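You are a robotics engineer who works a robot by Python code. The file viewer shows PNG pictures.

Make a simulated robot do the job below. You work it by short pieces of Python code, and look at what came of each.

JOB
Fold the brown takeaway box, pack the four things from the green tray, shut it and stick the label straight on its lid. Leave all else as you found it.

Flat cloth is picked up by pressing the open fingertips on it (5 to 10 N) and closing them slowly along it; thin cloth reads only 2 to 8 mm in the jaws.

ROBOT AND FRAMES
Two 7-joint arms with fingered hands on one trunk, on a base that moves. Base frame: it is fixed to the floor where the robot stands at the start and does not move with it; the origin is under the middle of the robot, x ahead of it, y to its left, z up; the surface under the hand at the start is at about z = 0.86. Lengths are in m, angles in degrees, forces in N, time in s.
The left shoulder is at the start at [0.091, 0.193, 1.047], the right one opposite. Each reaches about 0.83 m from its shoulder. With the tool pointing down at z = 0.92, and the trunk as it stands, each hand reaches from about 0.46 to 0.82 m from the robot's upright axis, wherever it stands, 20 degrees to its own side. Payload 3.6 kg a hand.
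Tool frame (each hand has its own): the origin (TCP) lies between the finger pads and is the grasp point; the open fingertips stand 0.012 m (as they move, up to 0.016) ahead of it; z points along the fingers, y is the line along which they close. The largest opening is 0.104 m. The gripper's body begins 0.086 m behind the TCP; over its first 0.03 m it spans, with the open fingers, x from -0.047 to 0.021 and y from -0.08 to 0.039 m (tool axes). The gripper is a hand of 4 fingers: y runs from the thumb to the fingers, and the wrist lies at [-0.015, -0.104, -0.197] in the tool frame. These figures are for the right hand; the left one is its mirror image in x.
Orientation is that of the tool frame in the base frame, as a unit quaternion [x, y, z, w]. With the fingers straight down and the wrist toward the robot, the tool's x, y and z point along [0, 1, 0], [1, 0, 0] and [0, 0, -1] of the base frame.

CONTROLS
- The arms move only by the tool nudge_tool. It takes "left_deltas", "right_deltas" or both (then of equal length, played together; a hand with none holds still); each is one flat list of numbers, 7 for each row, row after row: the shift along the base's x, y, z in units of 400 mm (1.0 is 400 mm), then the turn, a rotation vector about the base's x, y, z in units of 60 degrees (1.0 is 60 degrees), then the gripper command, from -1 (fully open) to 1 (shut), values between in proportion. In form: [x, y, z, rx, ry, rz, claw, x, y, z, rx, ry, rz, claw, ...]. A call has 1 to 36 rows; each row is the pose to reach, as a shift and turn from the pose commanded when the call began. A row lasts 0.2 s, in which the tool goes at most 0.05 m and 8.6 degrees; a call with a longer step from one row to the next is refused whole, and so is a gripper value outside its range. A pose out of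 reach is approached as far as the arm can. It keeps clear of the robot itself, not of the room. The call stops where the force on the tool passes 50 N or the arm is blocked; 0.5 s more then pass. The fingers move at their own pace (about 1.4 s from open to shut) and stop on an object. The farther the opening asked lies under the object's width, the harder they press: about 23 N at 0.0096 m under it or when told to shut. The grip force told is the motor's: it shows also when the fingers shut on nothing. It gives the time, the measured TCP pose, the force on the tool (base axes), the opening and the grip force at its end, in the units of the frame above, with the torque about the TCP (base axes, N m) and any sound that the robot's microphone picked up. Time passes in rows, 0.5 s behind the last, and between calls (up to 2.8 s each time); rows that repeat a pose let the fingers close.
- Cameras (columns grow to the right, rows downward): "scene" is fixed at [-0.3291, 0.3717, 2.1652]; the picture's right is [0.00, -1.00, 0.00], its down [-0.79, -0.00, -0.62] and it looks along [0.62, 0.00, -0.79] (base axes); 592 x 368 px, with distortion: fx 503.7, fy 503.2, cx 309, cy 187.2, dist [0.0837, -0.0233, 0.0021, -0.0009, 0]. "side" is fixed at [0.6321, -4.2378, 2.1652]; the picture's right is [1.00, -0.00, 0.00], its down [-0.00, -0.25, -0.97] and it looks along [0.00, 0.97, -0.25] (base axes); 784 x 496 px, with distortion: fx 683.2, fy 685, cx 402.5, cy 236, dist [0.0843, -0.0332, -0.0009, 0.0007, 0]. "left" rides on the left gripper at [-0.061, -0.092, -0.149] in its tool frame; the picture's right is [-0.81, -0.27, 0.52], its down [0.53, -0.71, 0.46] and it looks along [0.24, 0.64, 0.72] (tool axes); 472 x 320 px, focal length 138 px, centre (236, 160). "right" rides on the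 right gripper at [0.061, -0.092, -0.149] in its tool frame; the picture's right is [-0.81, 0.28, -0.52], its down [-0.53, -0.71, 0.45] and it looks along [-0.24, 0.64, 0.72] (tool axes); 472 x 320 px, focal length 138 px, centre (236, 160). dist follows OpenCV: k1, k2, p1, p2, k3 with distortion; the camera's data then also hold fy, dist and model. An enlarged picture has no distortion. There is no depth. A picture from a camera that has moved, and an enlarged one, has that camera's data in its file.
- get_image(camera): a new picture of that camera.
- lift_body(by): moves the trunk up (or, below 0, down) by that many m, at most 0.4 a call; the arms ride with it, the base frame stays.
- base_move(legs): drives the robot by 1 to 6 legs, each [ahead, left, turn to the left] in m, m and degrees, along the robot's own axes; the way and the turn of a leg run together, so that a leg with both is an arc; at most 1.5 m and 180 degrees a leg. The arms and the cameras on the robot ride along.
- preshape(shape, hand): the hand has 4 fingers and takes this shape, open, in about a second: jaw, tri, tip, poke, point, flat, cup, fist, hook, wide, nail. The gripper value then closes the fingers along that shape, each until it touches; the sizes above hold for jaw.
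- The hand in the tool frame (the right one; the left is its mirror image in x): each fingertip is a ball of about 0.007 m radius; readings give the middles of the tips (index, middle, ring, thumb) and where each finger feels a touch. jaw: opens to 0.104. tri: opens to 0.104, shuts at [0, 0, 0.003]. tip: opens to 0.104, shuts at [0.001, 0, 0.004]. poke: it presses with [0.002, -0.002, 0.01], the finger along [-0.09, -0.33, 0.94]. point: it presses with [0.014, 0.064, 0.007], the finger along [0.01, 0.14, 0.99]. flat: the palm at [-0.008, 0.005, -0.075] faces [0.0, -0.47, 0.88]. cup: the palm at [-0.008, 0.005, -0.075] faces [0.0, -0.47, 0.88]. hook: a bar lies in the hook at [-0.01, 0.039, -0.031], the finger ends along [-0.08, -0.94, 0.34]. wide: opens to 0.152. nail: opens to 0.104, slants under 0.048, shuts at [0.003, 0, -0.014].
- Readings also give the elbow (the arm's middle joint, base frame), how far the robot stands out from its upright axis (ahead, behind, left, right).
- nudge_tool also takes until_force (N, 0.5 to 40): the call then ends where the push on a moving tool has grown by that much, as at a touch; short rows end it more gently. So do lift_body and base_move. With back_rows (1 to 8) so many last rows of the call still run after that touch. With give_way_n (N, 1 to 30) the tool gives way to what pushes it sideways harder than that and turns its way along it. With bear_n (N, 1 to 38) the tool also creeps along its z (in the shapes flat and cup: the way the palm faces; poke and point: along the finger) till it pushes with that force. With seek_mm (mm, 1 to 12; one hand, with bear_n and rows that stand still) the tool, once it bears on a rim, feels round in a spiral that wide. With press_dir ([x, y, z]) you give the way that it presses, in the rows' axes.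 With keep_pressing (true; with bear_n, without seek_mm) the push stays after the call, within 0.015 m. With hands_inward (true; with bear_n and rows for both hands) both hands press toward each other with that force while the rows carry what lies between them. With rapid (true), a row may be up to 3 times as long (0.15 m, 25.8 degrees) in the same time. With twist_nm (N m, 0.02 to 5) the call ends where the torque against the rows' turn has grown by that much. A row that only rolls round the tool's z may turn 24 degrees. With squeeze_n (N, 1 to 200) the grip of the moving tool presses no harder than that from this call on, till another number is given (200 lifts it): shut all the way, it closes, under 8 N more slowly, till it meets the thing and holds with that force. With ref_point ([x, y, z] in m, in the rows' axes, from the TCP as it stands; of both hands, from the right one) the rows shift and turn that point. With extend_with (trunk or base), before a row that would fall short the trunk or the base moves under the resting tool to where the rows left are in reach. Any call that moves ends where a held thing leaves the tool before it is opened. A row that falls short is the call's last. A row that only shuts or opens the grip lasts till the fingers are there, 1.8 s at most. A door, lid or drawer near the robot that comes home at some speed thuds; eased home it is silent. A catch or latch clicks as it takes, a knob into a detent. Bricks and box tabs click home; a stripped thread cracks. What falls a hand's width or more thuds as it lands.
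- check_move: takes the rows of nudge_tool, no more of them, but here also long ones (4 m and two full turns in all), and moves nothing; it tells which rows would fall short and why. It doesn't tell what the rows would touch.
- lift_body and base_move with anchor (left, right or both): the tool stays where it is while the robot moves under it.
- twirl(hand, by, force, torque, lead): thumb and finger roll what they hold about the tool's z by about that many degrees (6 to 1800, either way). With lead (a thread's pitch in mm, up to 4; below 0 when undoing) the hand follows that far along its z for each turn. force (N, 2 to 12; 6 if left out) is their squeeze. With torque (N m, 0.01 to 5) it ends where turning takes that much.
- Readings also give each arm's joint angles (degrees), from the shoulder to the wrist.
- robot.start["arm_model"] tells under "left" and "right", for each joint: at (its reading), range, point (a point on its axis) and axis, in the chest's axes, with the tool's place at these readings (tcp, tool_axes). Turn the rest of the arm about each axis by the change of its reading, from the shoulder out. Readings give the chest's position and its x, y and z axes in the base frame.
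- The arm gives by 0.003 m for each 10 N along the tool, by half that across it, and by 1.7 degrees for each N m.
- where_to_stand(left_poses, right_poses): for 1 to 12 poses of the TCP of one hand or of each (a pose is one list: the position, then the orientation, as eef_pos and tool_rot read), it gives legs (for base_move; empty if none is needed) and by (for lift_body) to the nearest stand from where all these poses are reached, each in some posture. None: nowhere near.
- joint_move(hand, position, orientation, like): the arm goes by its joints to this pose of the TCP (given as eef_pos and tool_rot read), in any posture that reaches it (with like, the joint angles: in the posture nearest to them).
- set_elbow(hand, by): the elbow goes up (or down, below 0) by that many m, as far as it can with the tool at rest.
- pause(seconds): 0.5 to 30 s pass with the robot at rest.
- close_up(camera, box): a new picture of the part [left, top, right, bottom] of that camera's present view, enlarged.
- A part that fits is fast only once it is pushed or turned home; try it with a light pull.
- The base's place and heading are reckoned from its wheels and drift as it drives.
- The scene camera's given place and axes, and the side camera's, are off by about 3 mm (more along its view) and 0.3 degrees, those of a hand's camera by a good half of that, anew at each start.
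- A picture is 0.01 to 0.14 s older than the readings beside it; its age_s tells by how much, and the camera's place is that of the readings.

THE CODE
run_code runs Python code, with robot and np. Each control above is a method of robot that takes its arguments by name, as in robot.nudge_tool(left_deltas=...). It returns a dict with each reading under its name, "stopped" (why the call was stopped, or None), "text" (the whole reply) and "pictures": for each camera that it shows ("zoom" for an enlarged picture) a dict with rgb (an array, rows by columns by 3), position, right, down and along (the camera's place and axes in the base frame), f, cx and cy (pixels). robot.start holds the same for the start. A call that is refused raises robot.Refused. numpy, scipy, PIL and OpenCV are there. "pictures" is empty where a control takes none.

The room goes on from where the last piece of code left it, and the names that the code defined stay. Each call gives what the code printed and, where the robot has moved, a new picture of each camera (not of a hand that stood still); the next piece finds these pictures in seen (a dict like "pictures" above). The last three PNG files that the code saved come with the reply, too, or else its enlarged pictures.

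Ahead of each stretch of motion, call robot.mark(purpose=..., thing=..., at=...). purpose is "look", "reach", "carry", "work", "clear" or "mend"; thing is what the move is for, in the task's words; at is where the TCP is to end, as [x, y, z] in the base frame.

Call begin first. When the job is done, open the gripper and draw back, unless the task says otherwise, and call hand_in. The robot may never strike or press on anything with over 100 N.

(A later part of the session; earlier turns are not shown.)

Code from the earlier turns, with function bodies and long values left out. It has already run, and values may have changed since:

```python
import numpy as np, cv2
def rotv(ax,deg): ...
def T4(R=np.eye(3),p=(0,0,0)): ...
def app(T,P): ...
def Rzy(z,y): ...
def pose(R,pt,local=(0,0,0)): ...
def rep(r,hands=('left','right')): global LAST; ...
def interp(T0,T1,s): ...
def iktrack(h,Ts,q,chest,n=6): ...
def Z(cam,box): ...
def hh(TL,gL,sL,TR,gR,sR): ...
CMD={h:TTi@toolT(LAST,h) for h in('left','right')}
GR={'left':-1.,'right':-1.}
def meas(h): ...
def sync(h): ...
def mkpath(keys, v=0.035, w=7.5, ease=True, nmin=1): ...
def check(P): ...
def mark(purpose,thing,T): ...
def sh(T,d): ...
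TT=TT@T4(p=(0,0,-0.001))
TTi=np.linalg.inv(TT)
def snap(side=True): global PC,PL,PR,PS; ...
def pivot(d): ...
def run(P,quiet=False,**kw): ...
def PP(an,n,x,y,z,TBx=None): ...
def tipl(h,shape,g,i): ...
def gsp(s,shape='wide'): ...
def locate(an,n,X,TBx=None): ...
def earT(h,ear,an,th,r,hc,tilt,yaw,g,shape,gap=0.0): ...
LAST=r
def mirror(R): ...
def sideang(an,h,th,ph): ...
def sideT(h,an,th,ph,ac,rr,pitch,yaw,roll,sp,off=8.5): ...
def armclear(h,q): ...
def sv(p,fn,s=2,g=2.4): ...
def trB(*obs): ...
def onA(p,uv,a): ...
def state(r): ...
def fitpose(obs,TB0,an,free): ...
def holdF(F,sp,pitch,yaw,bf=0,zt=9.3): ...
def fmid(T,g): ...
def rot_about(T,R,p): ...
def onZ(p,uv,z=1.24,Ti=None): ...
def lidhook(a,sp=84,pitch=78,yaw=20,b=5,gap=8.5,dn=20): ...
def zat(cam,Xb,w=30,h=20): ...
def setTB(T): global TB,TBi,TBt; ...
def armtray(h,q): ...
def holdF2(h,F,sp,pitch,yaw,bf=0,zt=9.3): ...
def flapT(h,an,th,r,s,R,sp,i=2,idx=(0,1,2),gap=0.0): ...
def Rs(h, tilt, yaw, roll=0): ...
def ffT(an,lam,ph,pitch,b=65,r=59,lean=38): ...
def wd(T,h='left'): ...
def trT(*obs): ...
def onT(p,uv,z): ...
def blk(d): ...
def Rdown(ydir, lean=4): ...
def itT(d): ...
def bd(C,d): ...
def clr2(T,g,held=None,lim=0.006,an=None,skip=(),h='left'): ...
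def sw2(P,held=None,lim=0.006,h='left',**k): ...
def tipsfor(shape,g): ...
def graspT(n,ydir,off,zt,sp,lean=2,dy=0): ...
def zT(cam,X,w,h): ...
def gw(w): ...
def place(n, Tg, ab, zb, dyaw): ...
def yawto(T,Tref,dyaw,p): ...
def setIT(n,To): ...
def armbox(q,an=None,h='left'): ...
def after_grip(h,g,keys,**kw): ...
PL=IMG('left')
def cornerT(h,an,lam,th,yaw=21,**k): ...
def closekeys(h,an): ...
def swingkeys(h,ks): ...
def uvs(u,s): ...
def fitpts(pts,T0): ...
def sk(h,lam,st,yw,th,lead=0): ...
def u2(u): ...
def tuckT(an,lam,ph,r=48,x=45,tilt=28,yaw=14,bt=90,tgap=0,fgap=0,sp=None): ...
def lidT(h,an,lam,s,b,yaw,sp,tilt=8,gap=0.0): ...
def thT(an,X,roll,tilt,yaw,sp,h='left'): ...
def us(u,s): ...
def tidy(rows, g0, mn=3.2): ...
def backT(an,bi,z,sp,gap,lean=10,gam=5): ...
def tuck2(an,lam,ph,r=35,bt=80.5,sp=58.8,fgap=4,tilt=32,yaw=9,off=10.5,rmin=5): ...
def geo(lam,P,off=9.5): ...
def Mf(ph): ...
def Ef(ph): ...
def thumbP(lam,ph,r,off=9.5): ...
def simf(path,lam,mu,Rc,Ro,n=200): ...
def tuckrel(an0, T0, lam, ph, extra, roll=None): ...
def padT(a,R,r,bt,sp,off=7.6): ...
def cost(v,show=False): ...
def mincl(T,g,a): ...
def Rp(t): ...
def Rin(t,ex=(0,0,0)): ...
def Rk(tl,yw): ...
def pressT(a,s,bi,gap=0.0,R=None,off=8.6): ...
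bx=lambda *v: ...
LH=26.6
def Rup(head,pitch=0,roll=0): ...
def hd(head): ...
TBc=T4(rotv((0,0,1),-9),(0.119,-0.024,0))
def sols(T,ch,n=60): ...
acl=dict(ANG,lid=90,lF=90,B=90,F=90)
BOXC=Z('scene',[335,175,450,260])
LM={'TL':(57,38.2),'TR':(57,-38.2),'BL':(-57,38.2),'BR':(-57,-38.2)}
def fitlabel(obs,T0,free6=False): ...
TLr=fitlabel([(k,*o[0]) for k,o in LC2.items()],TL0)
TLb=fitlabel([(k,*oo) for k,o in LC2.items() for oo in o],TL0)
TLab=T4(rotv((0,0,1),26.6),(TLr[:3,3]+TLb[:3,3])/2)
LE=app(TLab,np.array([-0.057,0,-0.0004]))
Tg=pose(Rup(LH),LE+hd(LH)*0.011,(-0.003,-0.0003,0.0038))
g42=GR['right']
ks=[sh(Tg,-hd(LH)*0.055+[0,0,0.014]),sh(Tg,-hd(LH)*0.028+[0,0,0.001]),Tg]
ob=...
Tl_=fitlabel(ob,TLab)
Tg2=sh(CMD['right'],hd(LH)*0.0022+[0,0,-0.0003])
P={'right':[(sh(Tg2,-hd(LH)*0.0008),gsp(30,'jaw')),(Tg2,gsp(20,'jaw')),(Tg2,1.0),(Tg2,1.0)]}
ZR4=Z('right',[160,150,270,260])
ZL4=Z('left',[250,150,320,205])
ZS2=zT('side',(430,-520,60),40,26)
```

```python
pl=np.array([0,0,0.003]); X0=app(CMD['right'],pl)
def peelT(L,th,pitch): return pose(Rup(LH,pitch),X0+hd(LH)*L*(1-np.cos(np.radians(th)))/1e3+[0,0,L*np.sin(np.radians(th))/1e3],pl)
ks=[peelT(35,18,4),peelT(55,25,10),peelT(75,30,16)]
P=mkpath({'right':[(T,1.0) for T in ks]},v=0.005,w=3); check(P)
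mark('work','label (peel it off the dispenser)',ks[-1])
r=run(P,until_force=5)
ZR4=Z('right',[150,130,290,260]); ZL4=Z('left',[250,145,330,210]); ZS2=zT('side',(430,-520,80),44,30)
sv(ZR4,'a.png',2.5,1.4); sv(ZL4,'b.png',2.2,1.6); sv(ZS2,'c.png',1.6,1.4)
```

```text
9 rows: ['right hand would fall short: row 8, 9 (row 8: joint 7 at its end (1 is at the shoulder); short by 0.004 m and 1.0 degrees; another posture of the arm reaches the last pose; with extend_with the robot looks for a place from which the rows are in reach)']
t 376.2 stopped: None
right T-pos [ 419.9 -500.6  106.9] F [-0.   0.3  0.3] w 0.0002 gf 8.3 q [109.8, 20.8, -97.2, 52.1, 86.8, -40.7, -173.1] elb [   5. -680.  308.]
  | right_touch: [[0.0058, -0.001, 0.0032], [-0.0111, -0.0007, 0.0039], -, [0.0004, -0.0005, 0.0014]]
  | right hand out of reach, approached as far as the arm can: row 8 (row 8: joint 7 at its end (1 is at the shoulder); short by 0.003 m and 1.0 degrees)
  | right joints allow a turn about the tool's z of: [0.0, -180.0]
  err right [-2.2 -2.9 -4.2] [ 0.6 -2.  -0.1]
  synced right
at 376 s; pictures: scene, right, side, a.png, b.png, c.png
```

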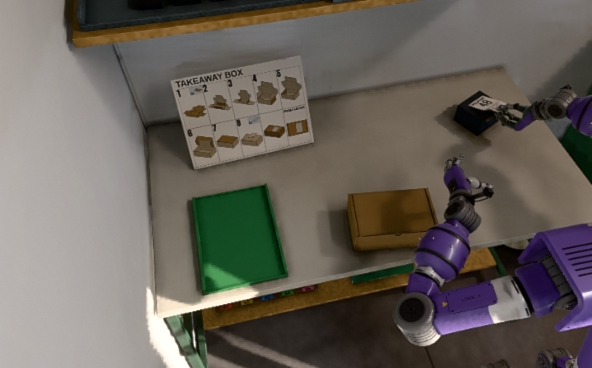

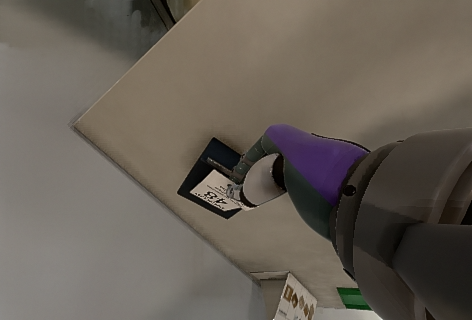

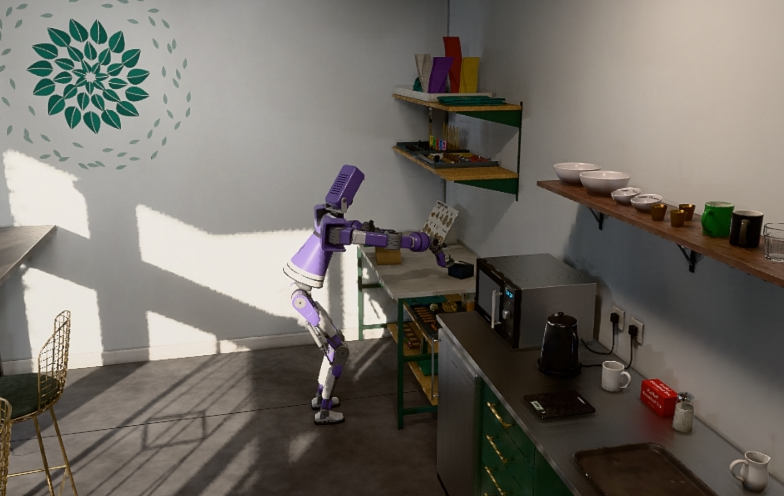

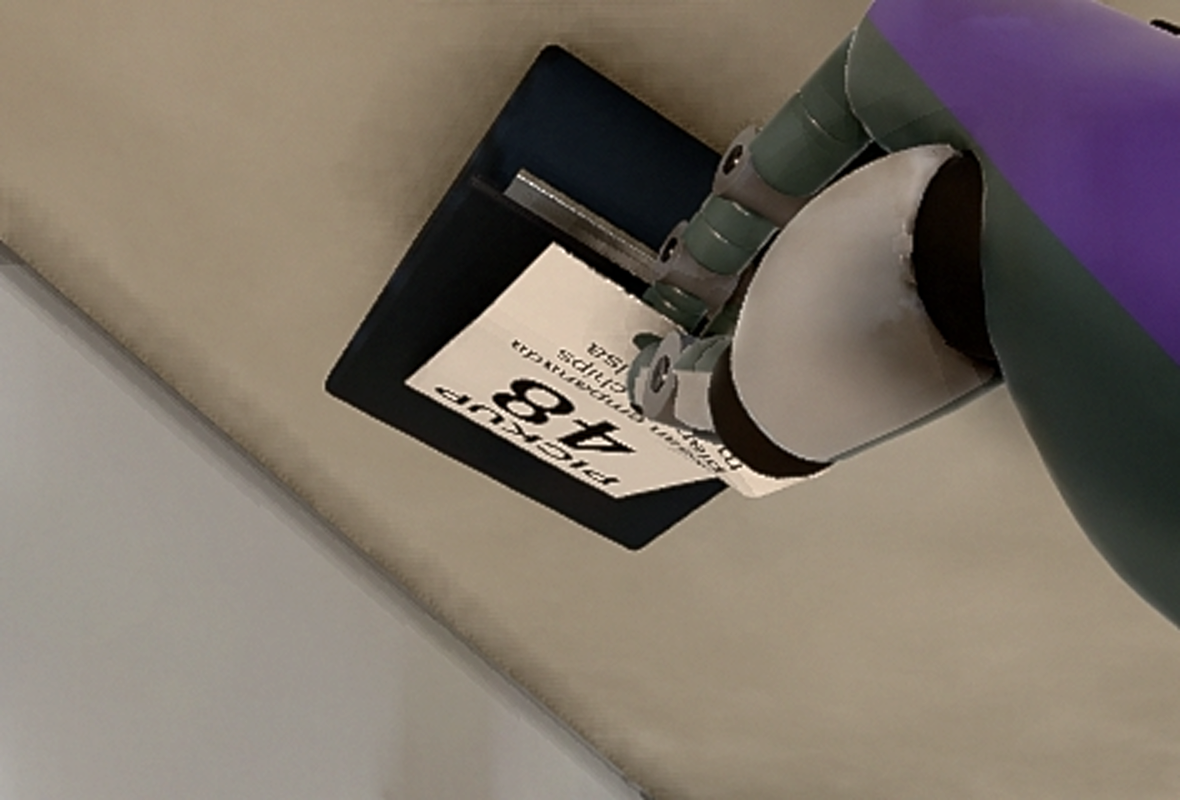

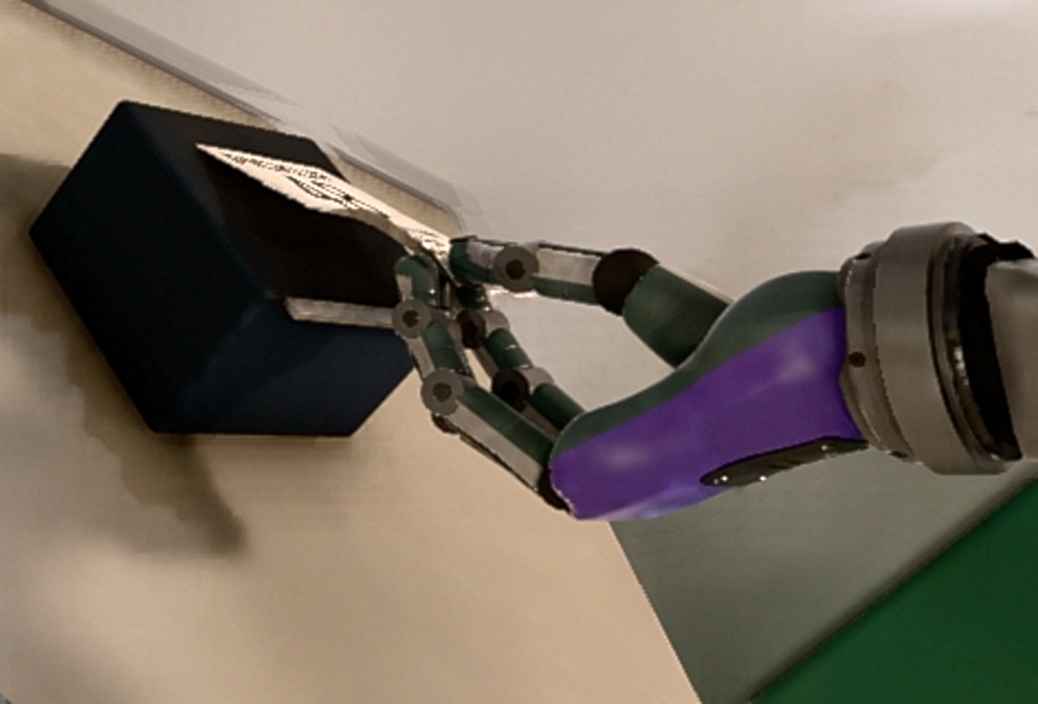

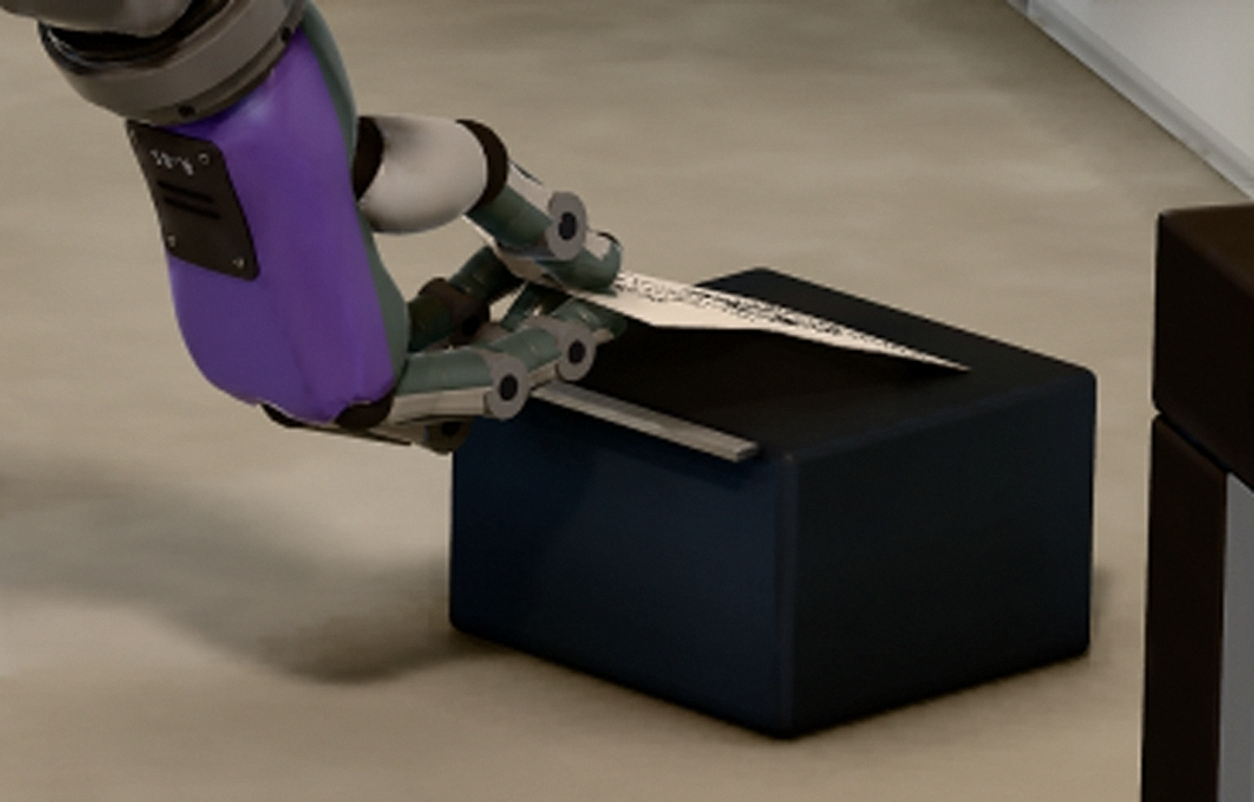

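```python
X1=app(CMD['right'],pl)
ks=[pose(Rup(24.5,13),X1+[-0.002,0.002,0.014],pl),pose(Rup(20,12),X1+[-0.009,0.006,0.036],pl)]
P=mkpath({'right':[(T,1.0) for T in ks]},v=0.006,w=3); check(P)
Tcar=pose(Rup(-9,15),(0.243,-0.458,0.175),pl)
chT=TTi@T4(np.array(LAST['chest axes']).T,LAST['chest position']); q=np.array(LAST['right_joint angles'],float)
for (qq,e,el) in iktrack('right',ks+[interp(ks[-1],Tcar,0.5),Tcar],q,chT,10): print('  ',qq.round(),np.round(e,3))
```

```text
8 rows: ['every row is in reach']
   [ 114.   21. -103.   56.   88.  -38. -166.] 0.0
   [ 117.   22. -106.   62.   80.  -40. -151.] 0.0
   [ 125.   25. -110.   89.   60.  -56. -108.] 0.0
   [ 129.   21. -108.  104.   60.  -77.  -82.] 0.0
at 376 s; pictures: scene, side
```

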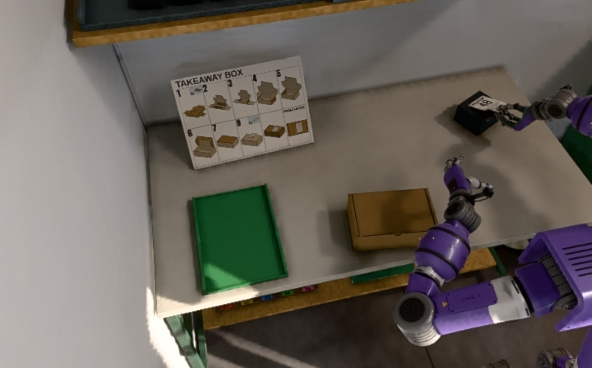

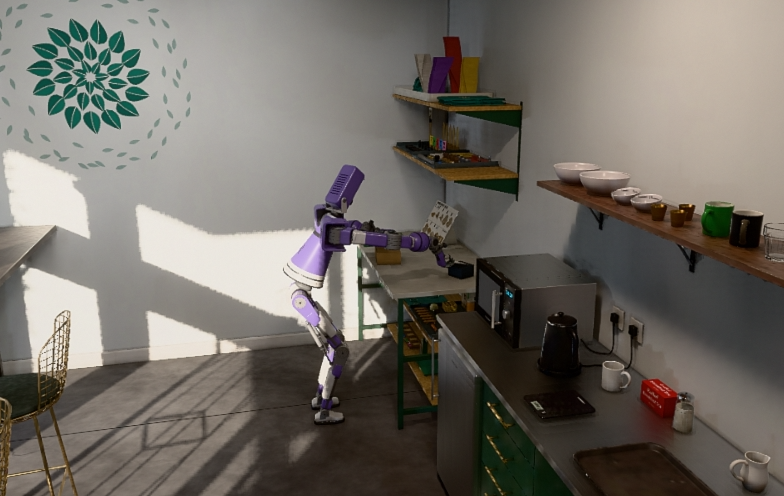

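```python
mark('carry','label',ks[-1])
r=run(P,until_force=5)
ZR4=Z('right',[150,130,290,260]); ZL4=Z('left',[255,135,345,210]); ZS2=zT('side',(430,-520,100),44,30)
sv(ZR4,'a.png',2.5,1.4); sv(ZL4,'b.png',2.2,1.6); sv(ZS2,'c.png',1.6,1.4)
```

```text
t 378.2 stopped: None
right T-pos [ 411.3 -494.9  142.5] F [ 0.3 -0.2 -0.5] w 0.0002 gf 8.4 q [116.1, 23.0, -102.6, 62.7, 77.4, -41.2, -151.1] elb [   6. -697.  335.]
  | right_touch: [[0.0052, -0.0001, 0.0031], [-0.0106, 0.0003, 0.0032], -, [-0.0006, -0.0012, 0.0028]]
  | right joints allow a turn about the tool's z of: [230.0, -150.0]
  err right [ 0.6 -0.6 -0.3] [ 0.2 -0.4 -0.3]
at 378 s; pictures: scene, right, side, a.png, b.png, c.png
```

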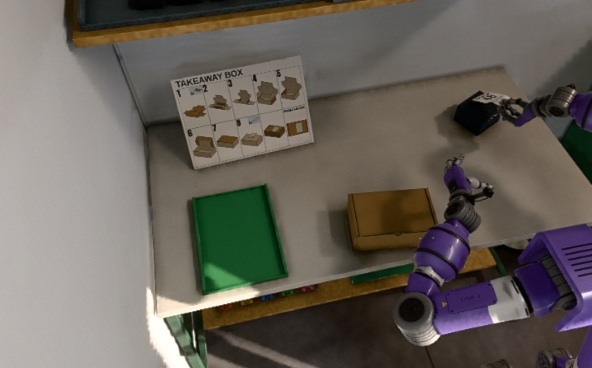

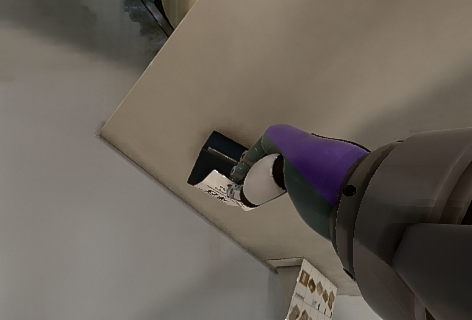

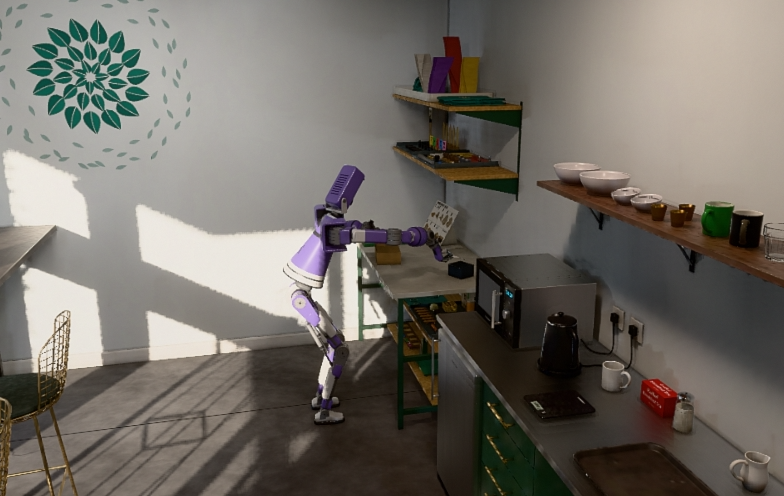

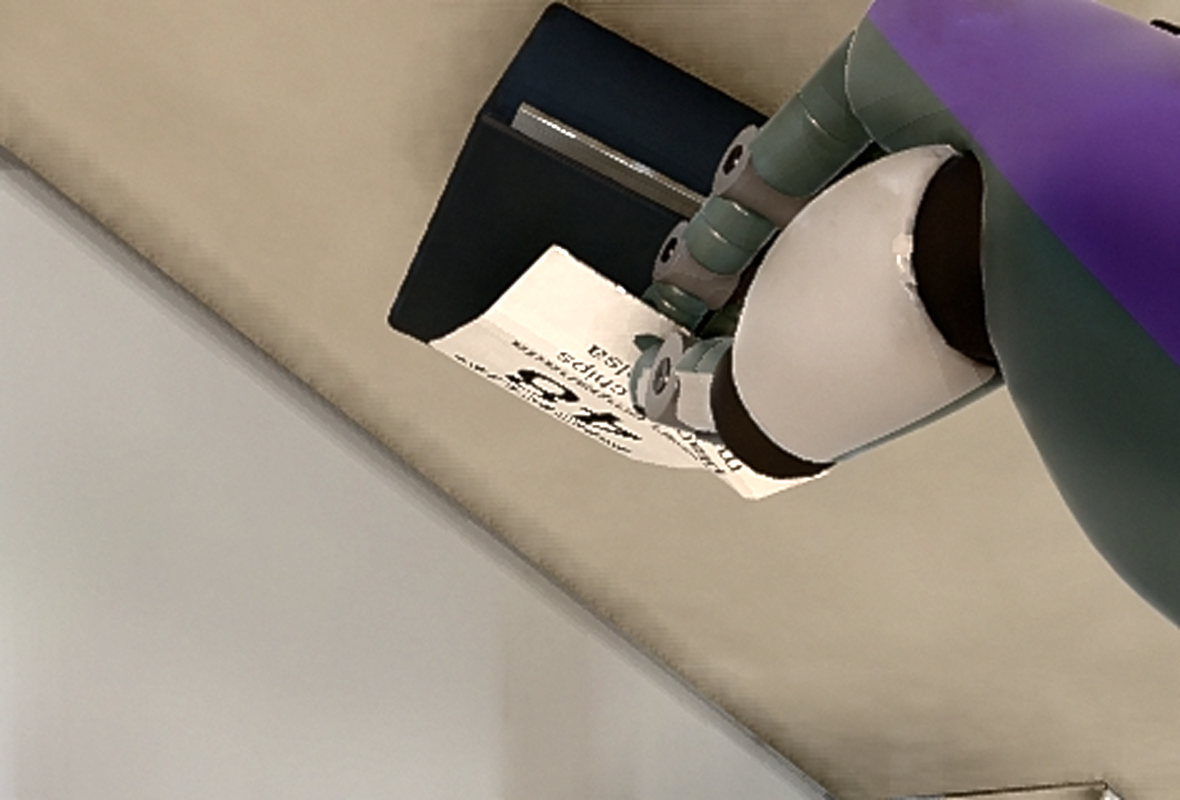

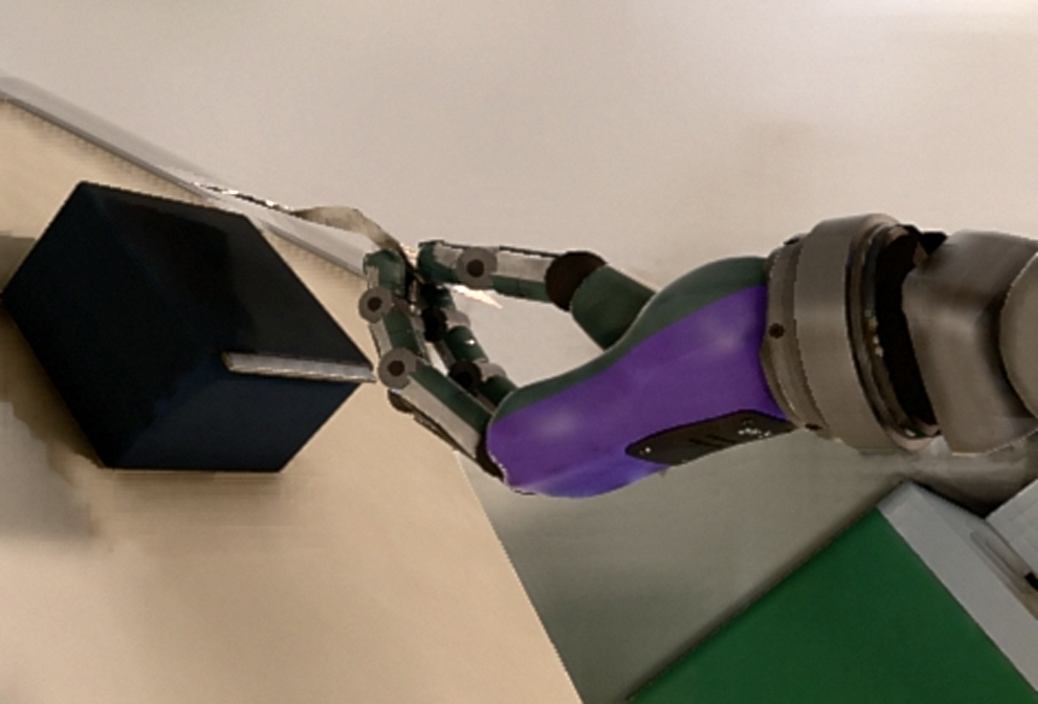

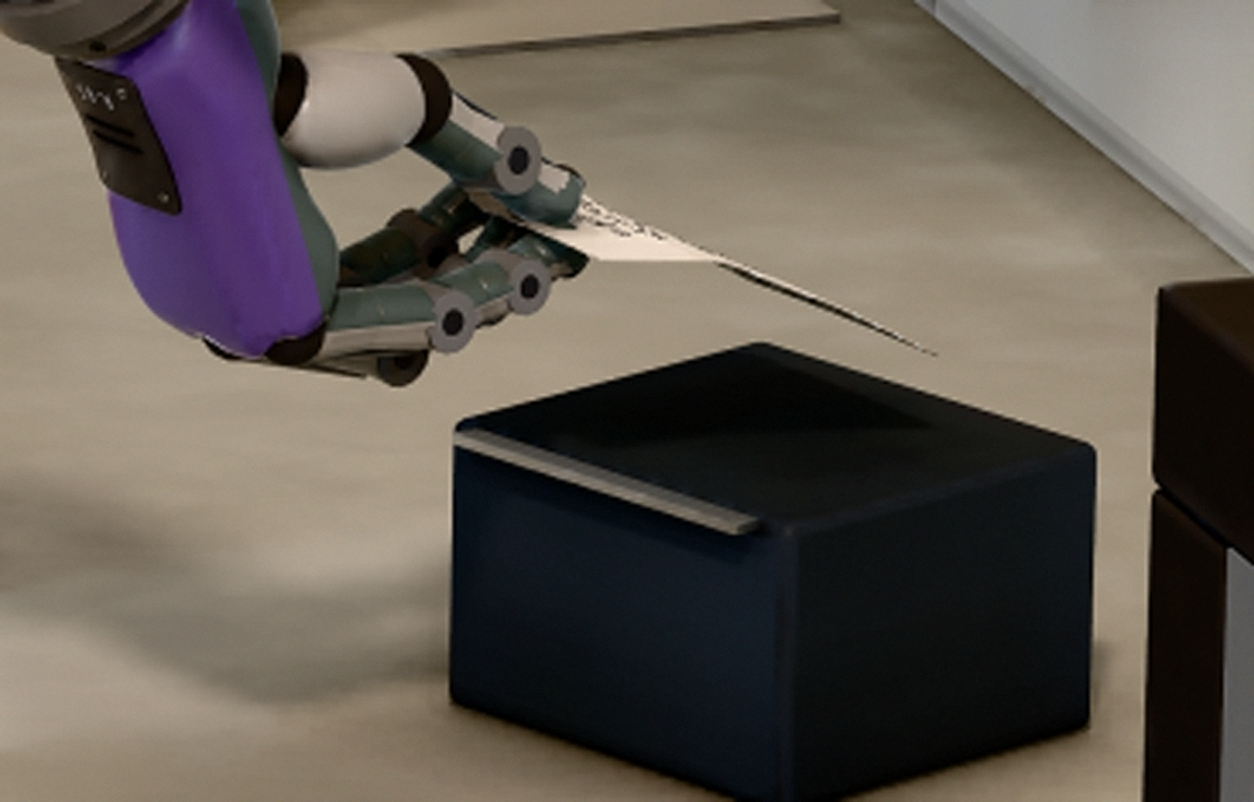

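```python
obsB=[(BOXC,'base',(78.4,121.3,82.4),us((206,160),2)),(BOXC,'base',(78.4,-121.3,82.4),us((900,109),2)),(BOXC,'base',(-78.4,121.3,82.4),us((272,543),2)),(BOXC,'base',(-78.4,121.3,0),us((258,666),2))]
Tq,aq=fitpose(obsB,TT@TBc,acl,('x','y','yaw')); TBs=TTi@Tq
DA,DBk=-0.135,0.415
def Rdn(head): return rotv((0,0,1),head)@Rzy((0,0,-1),(1,0,0))
ch=sh(chT,(DA,DBk,0)); Tb=sh(TBs,(-0.002,0.004,0)); yb=np.degrees(np.arctan2(Tb[1,0],Tb[0,0])); print(yb)
Tplace=pose(Rup(yb,7),app(Tb,np.array([-0.042,-0.02,0.083+0.032])),pl)
Tcar=sh(Tplace,(-DA,-DBk,0.06)); print((Tcar[:3,3]*1e3).round())
q=np.array(LAST['right_joint angles'],float); ql=np.array(LAST['left_joint angles'],float)
o=iktrack('right',[interp(CMD['right'],Tcar,0.5),Tcar],q,chT,10)
for (qq,e,el) in o: print('R ',qq.round(),np.round(e,3))
for (qq,e,el) in iktrack('right',[Tplace,sh(Tplace,(-0.05,0,-0.01))],o[-1][0],ch,10): print('R place',qq.round(),np.round(e,3),(el[3]*1e3).round())
TL0_=sh(CMD['left'],(DA,DBk,0))
for head in (-45,-60):
    Ls=[pose(Rdn(head),app(Tb,np.array(p)/1e3)) for p in [(30,70,160),(48,-20,95),(48,-50,95),(-48,-50,95),(-48,10,95)]]
    for (qq,e,el),T in zip(iktrack('left',Ls,ql,ch,10),Ls): print('L',head,qq.round(),np.round(e,3),(el[3]*1e3).round(),hh(T,0.7,'jaw',Tplace,1,'jaw'))
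```

```text
{} pos [121. -23.   0.] rot [ 0.    0.   -8.43] res [ 0.7 -1.  -0.1 -0.5  0.1 -0.5 -0.7  1.9]
-8.427266445020502
[ 207. -447.  175.]
R  [ 121.   28. -106.   96.   50.  -61. -102.] 0.0
R  [ 122.   21. -104.  114.   46.  -88.  -74.] 0.0
R place [ 116.   20. -109.  112.   38.  -85.  -70.] 0.0 [-126. -264.  335.]
R place [ 115.   20. -111.  121.   36.  -92.  -63.] 0.0 [-126. -263.  326.]
L -45 [104.  23. -66.  69.  75. -67.  -3.] 0.0 [-131.  299.  294.] 92(tht,tip2)
L -45 [101.   9. -70.  58.  68. -60.   0.] 0.0 [-121.  224.  270.] 53(thb,tht)
L -45 [101.   5. -71.  55.  67. -59.   3.] 0.0 [-120.  201.  273.] 53(thb,tht)
L -45 [ 97.  19. -74.  90.  58. -66.  24.] 0.0 [-134.  276.  252.] -4(thb,thm)
L -45 [ 96.  28. -72.  93.  62. -64.  19.] 0.0 [-149.  321.  253.] -5(mid,tip1)
L -60 [106.  21. -65.  60.  86. -69. -25.] 0.0 [-126.  286.  301.] 90(tip0,tip2)
L -60 [102.   7. -69.  48.  82. -61. -25.] 0.0 [-118.  209.  278.] 58(thb,tht)
L -60 [103.   2. -70.  45.  81. -60. -23.] 0.0 [-118.  187.  281.] 56(thb,tht)
L -60 [ 98.  19. -74.  85.  71. -61.   3.] 0.0 [-132.  277.  259.] -8(thm,thm)
L -60 [ 97.  27. -72.  87.  76. -61.  -4.] 0.0 [-146.  320.  259.] -9(mid,tht)
at 378 s; pictures: none, as the robot has not moved
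```

```python
P=mkpath({'right':[(sh(interp(CMD['right'],Tcar,0.45),(0,0,0.008)),1.0),(Tcar,1.0)]},v=0.025,w=5); check(P)
print(min(int(hh(meas('left'),-1,'jaw',T,1,'jaw').split('(')[0]) for T,g in P['right']))
mark('carry','label',sh(Tcar,(DA,DBk,0)))
r=run(P)
if not r['stopped']:
    r=robot.base_move(legs=[[DA-0.003,DBk+0.004,0]]); rep(r); sync('left'); sync('right'); GR['right']=1.0
    snap()
    ZC=Z('scene',[320,150,460,265]); sv(ZC,'a.png',2,1.4); sv(PR,'b.png',2.5,1.5); sv(PL,'c.png',2.5,1.6)
```

```text
10 rows: ['every row is in reach']
113
t 380.6 stopped: None
right T-pos [ 206.6 -447.   175.1] F [0.4 0.3 0.3] w 0.0002 gf 8.2 q [122.8, 21.5, -105.4, 114.4, 45.7, -87.0, -72.9] elb [   7. -685.  374.]
  | right_touch: [[0.0049, 0.0001, 0.0031], [-0.0111, 0.0003, 0.0033], -, [-0.0015, -0.0001, 0.0021]]
  | right joints allow a turn about the tool's z of: [280.0, -110.0]
  err right [ 0.   0.1 -0.3] [ 0.  -0.2 -0. ]
t 385.1 stopped: None
left T-pos [  3.3 163.6 185.6] F [ 0.5  0.4 -0.1] w 0.1032 gf 0.1 q [27.0, 65.8, -12.7, 136.0, 28.0, -33.6, 108.2] elb [-382.  486.  208.]
right T-pos [ 78.5 -34.2 174.2] F [ 0.   0.1 -0.7] w 0.0002 gf 7.8 q [122.8, 21.5, -105.4, 114.3, 45.8, -86.9, -73.1] elb [-121. -271.  370.]
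  | right_touch: [[0.0046, -0.0005, 0.0025], [-0.0122, 0.0007, 0.003], -, [-0.0009, -0.0004, 0.0015]]
at 385 s; pictures: scene, right, left, side, a.png, b.png, c.png
```

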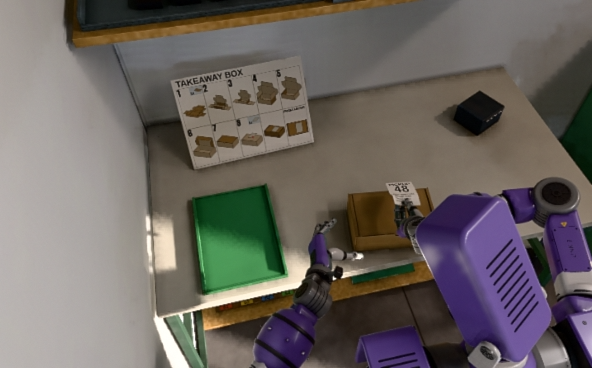

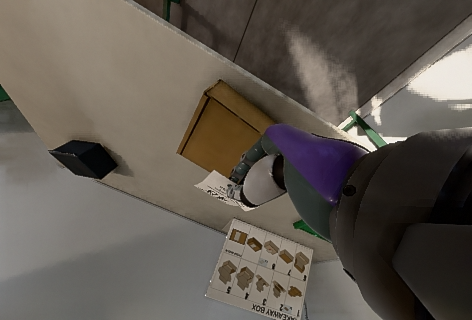

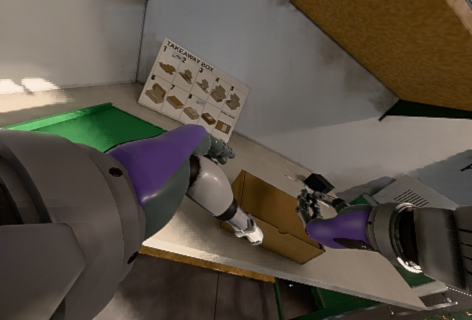

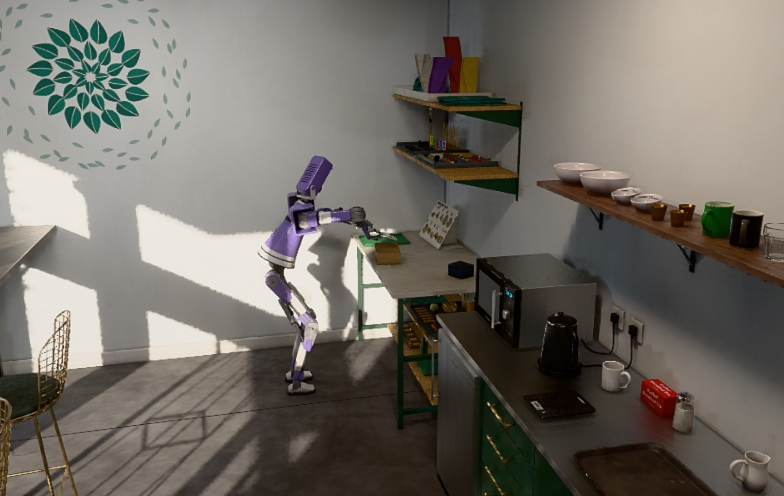

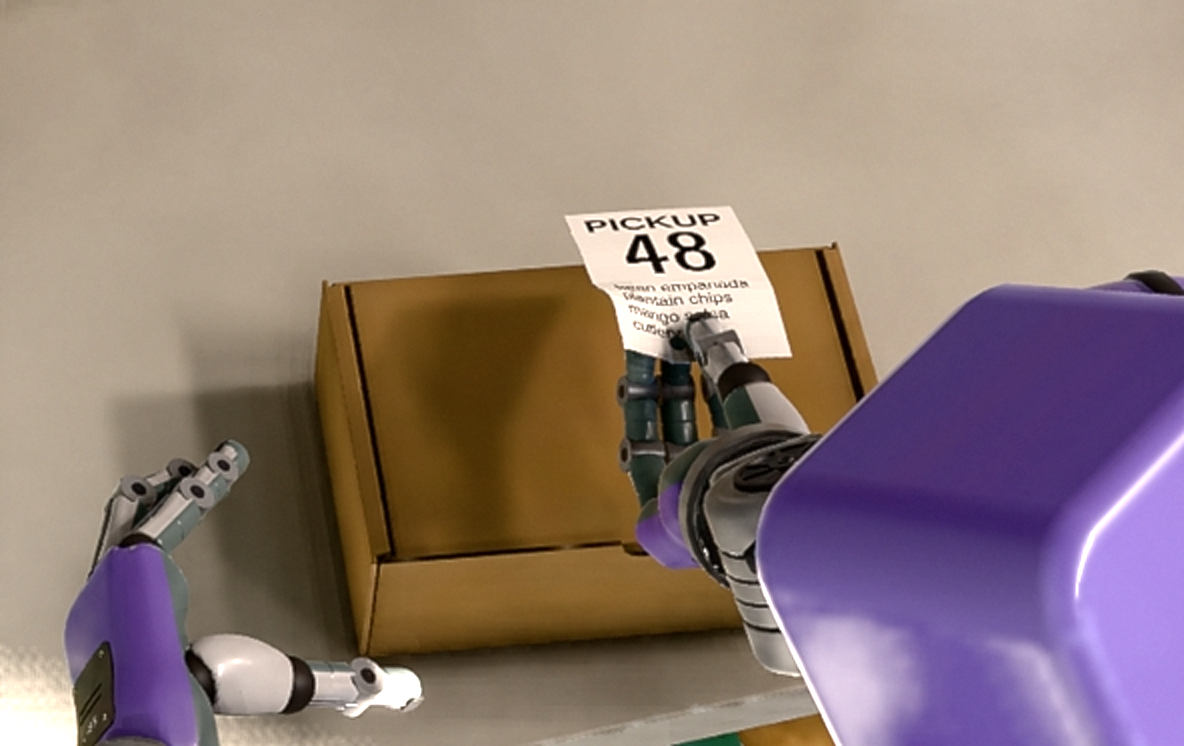

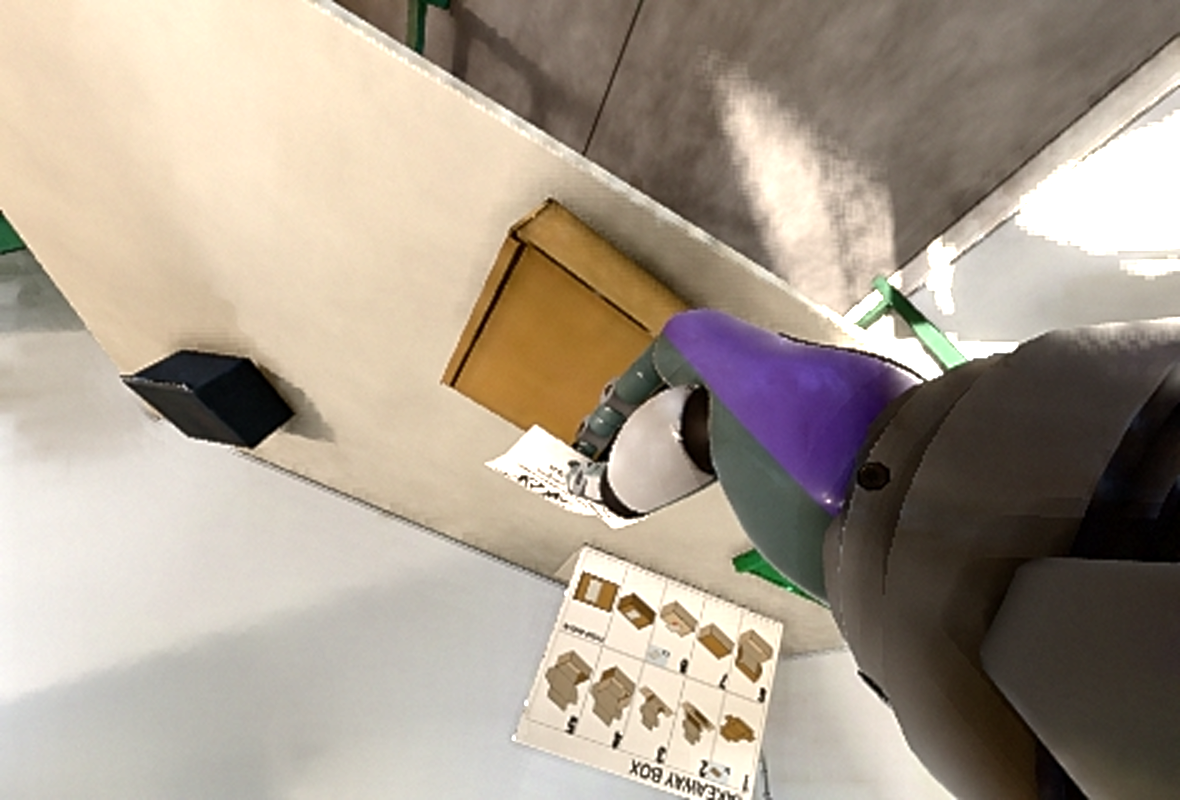

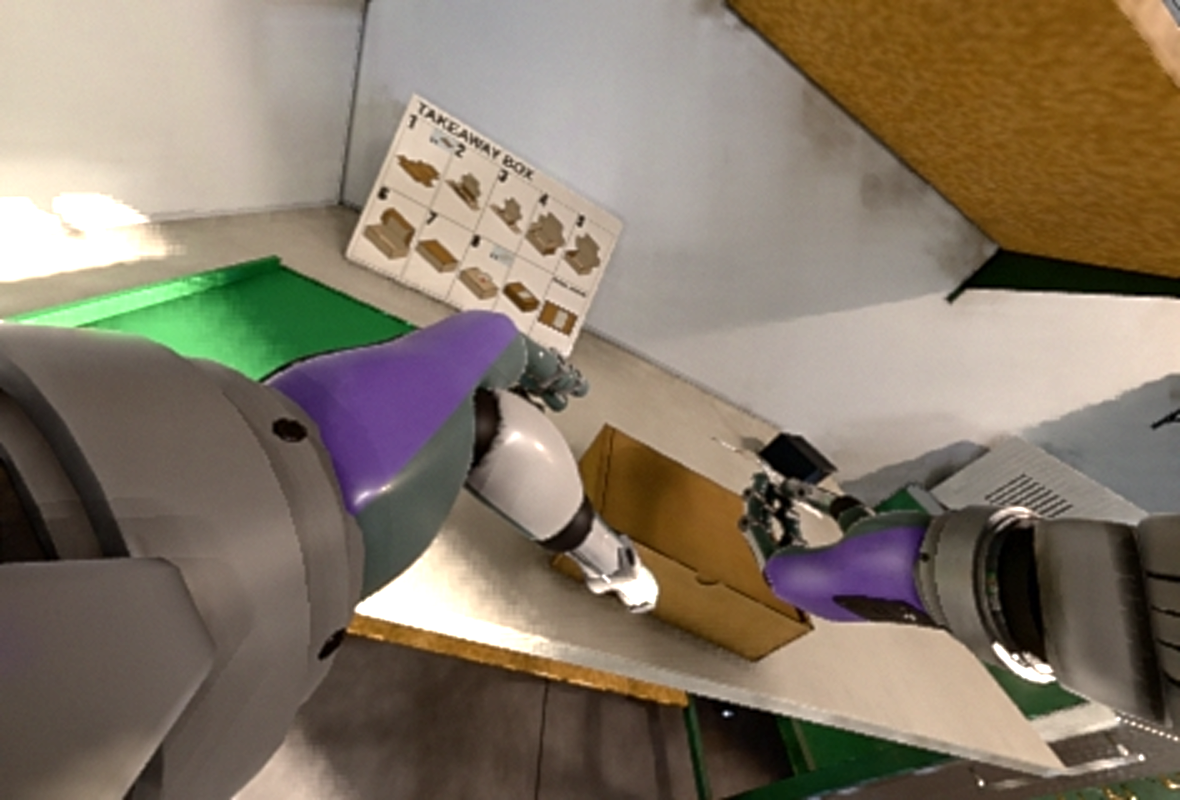

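```python
snap()
print(LM)
ZC=zT('scene',(120,-20,110),130,100)
sv(PR,'a.png',2.5,2.0); sv(PL,'b.png',2.5,2.0); sv(ZC,'c.png',2,1.6)
print(ZC['rgb'].shape)
```

```text
{'TL': (57, 38.2), 'TR': (57, -38.2), 'BL': (-57, 38.2), 'BR': (-57, -38.2)}
(373, 592, 3)
at 385 s; pictures: a.png, b.png, c.png
```

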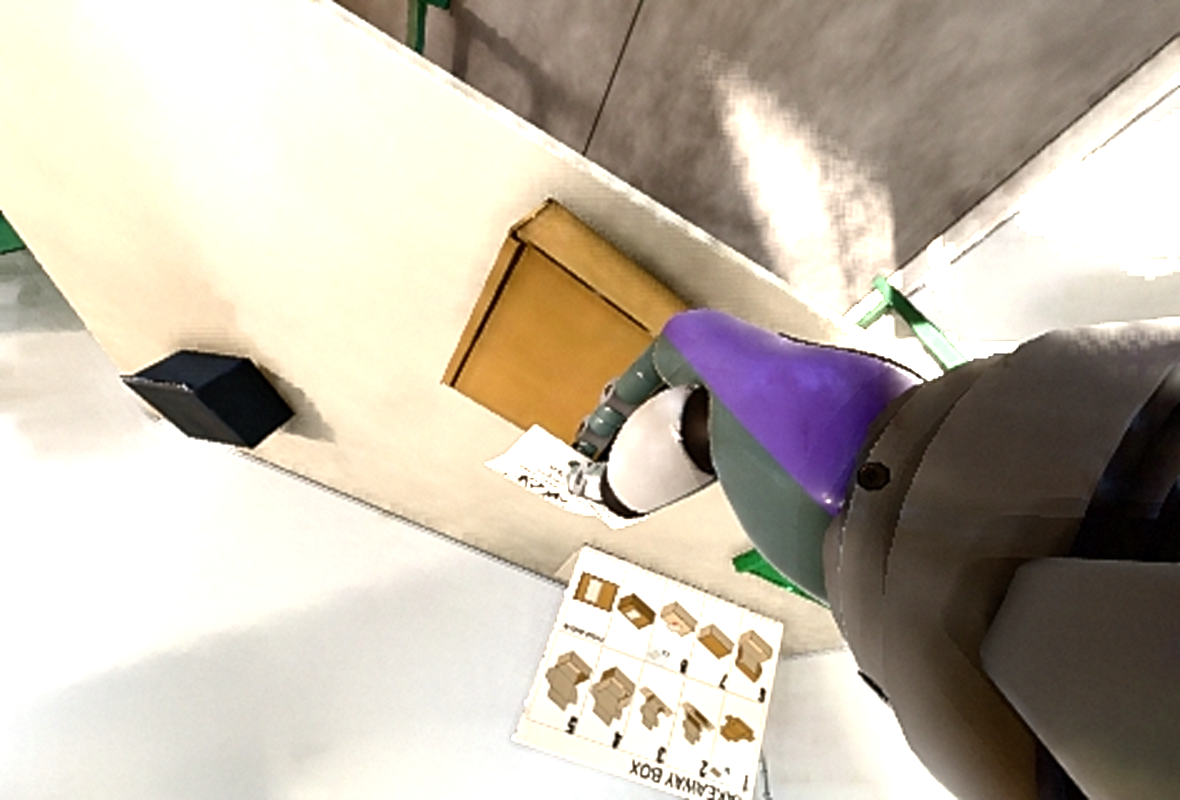

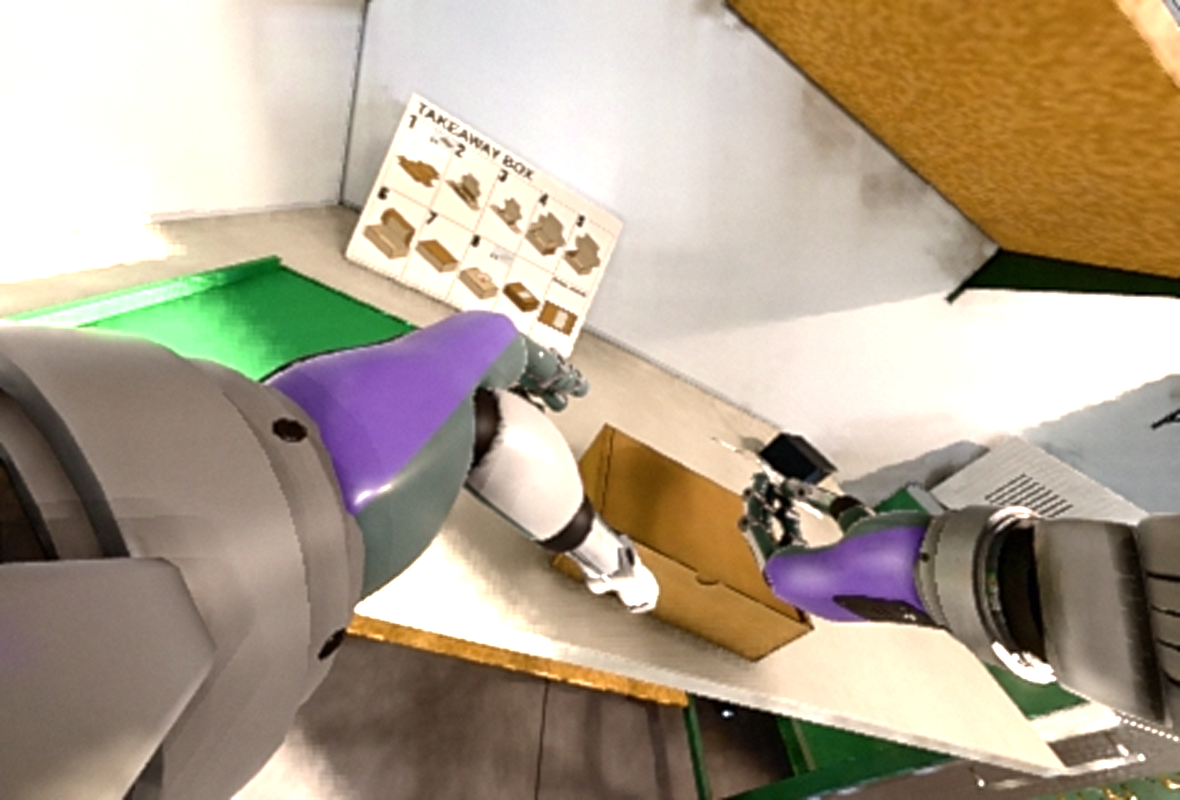

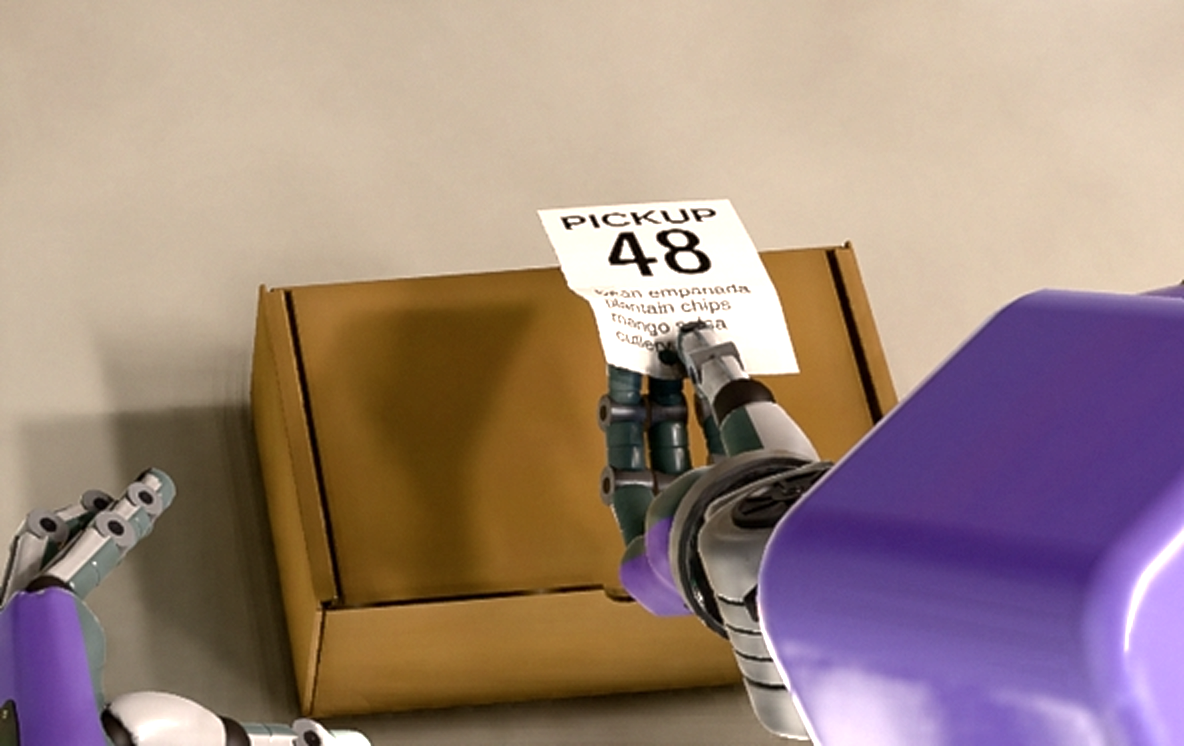

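```python
ZR=Z('right',[165,70,295,220]); ZL=Z('left',[205,155,345,275])
sv(ZR,'a.png',2,1.5); sv(ZL,'b.png',2,1.8)
ZS=zT('side',(120,-20,110),70,50); sv(ZS,'c.png',2,1.5)
print(ZR['rgb'].shape,ZL['rgb'].shape,ZS['rgb'].shape)
```

```text
(320, 472, 3) (320, 472, 3) (501, 784, 3)
at 385 s; pictures: a.png, b.png, c.png
```

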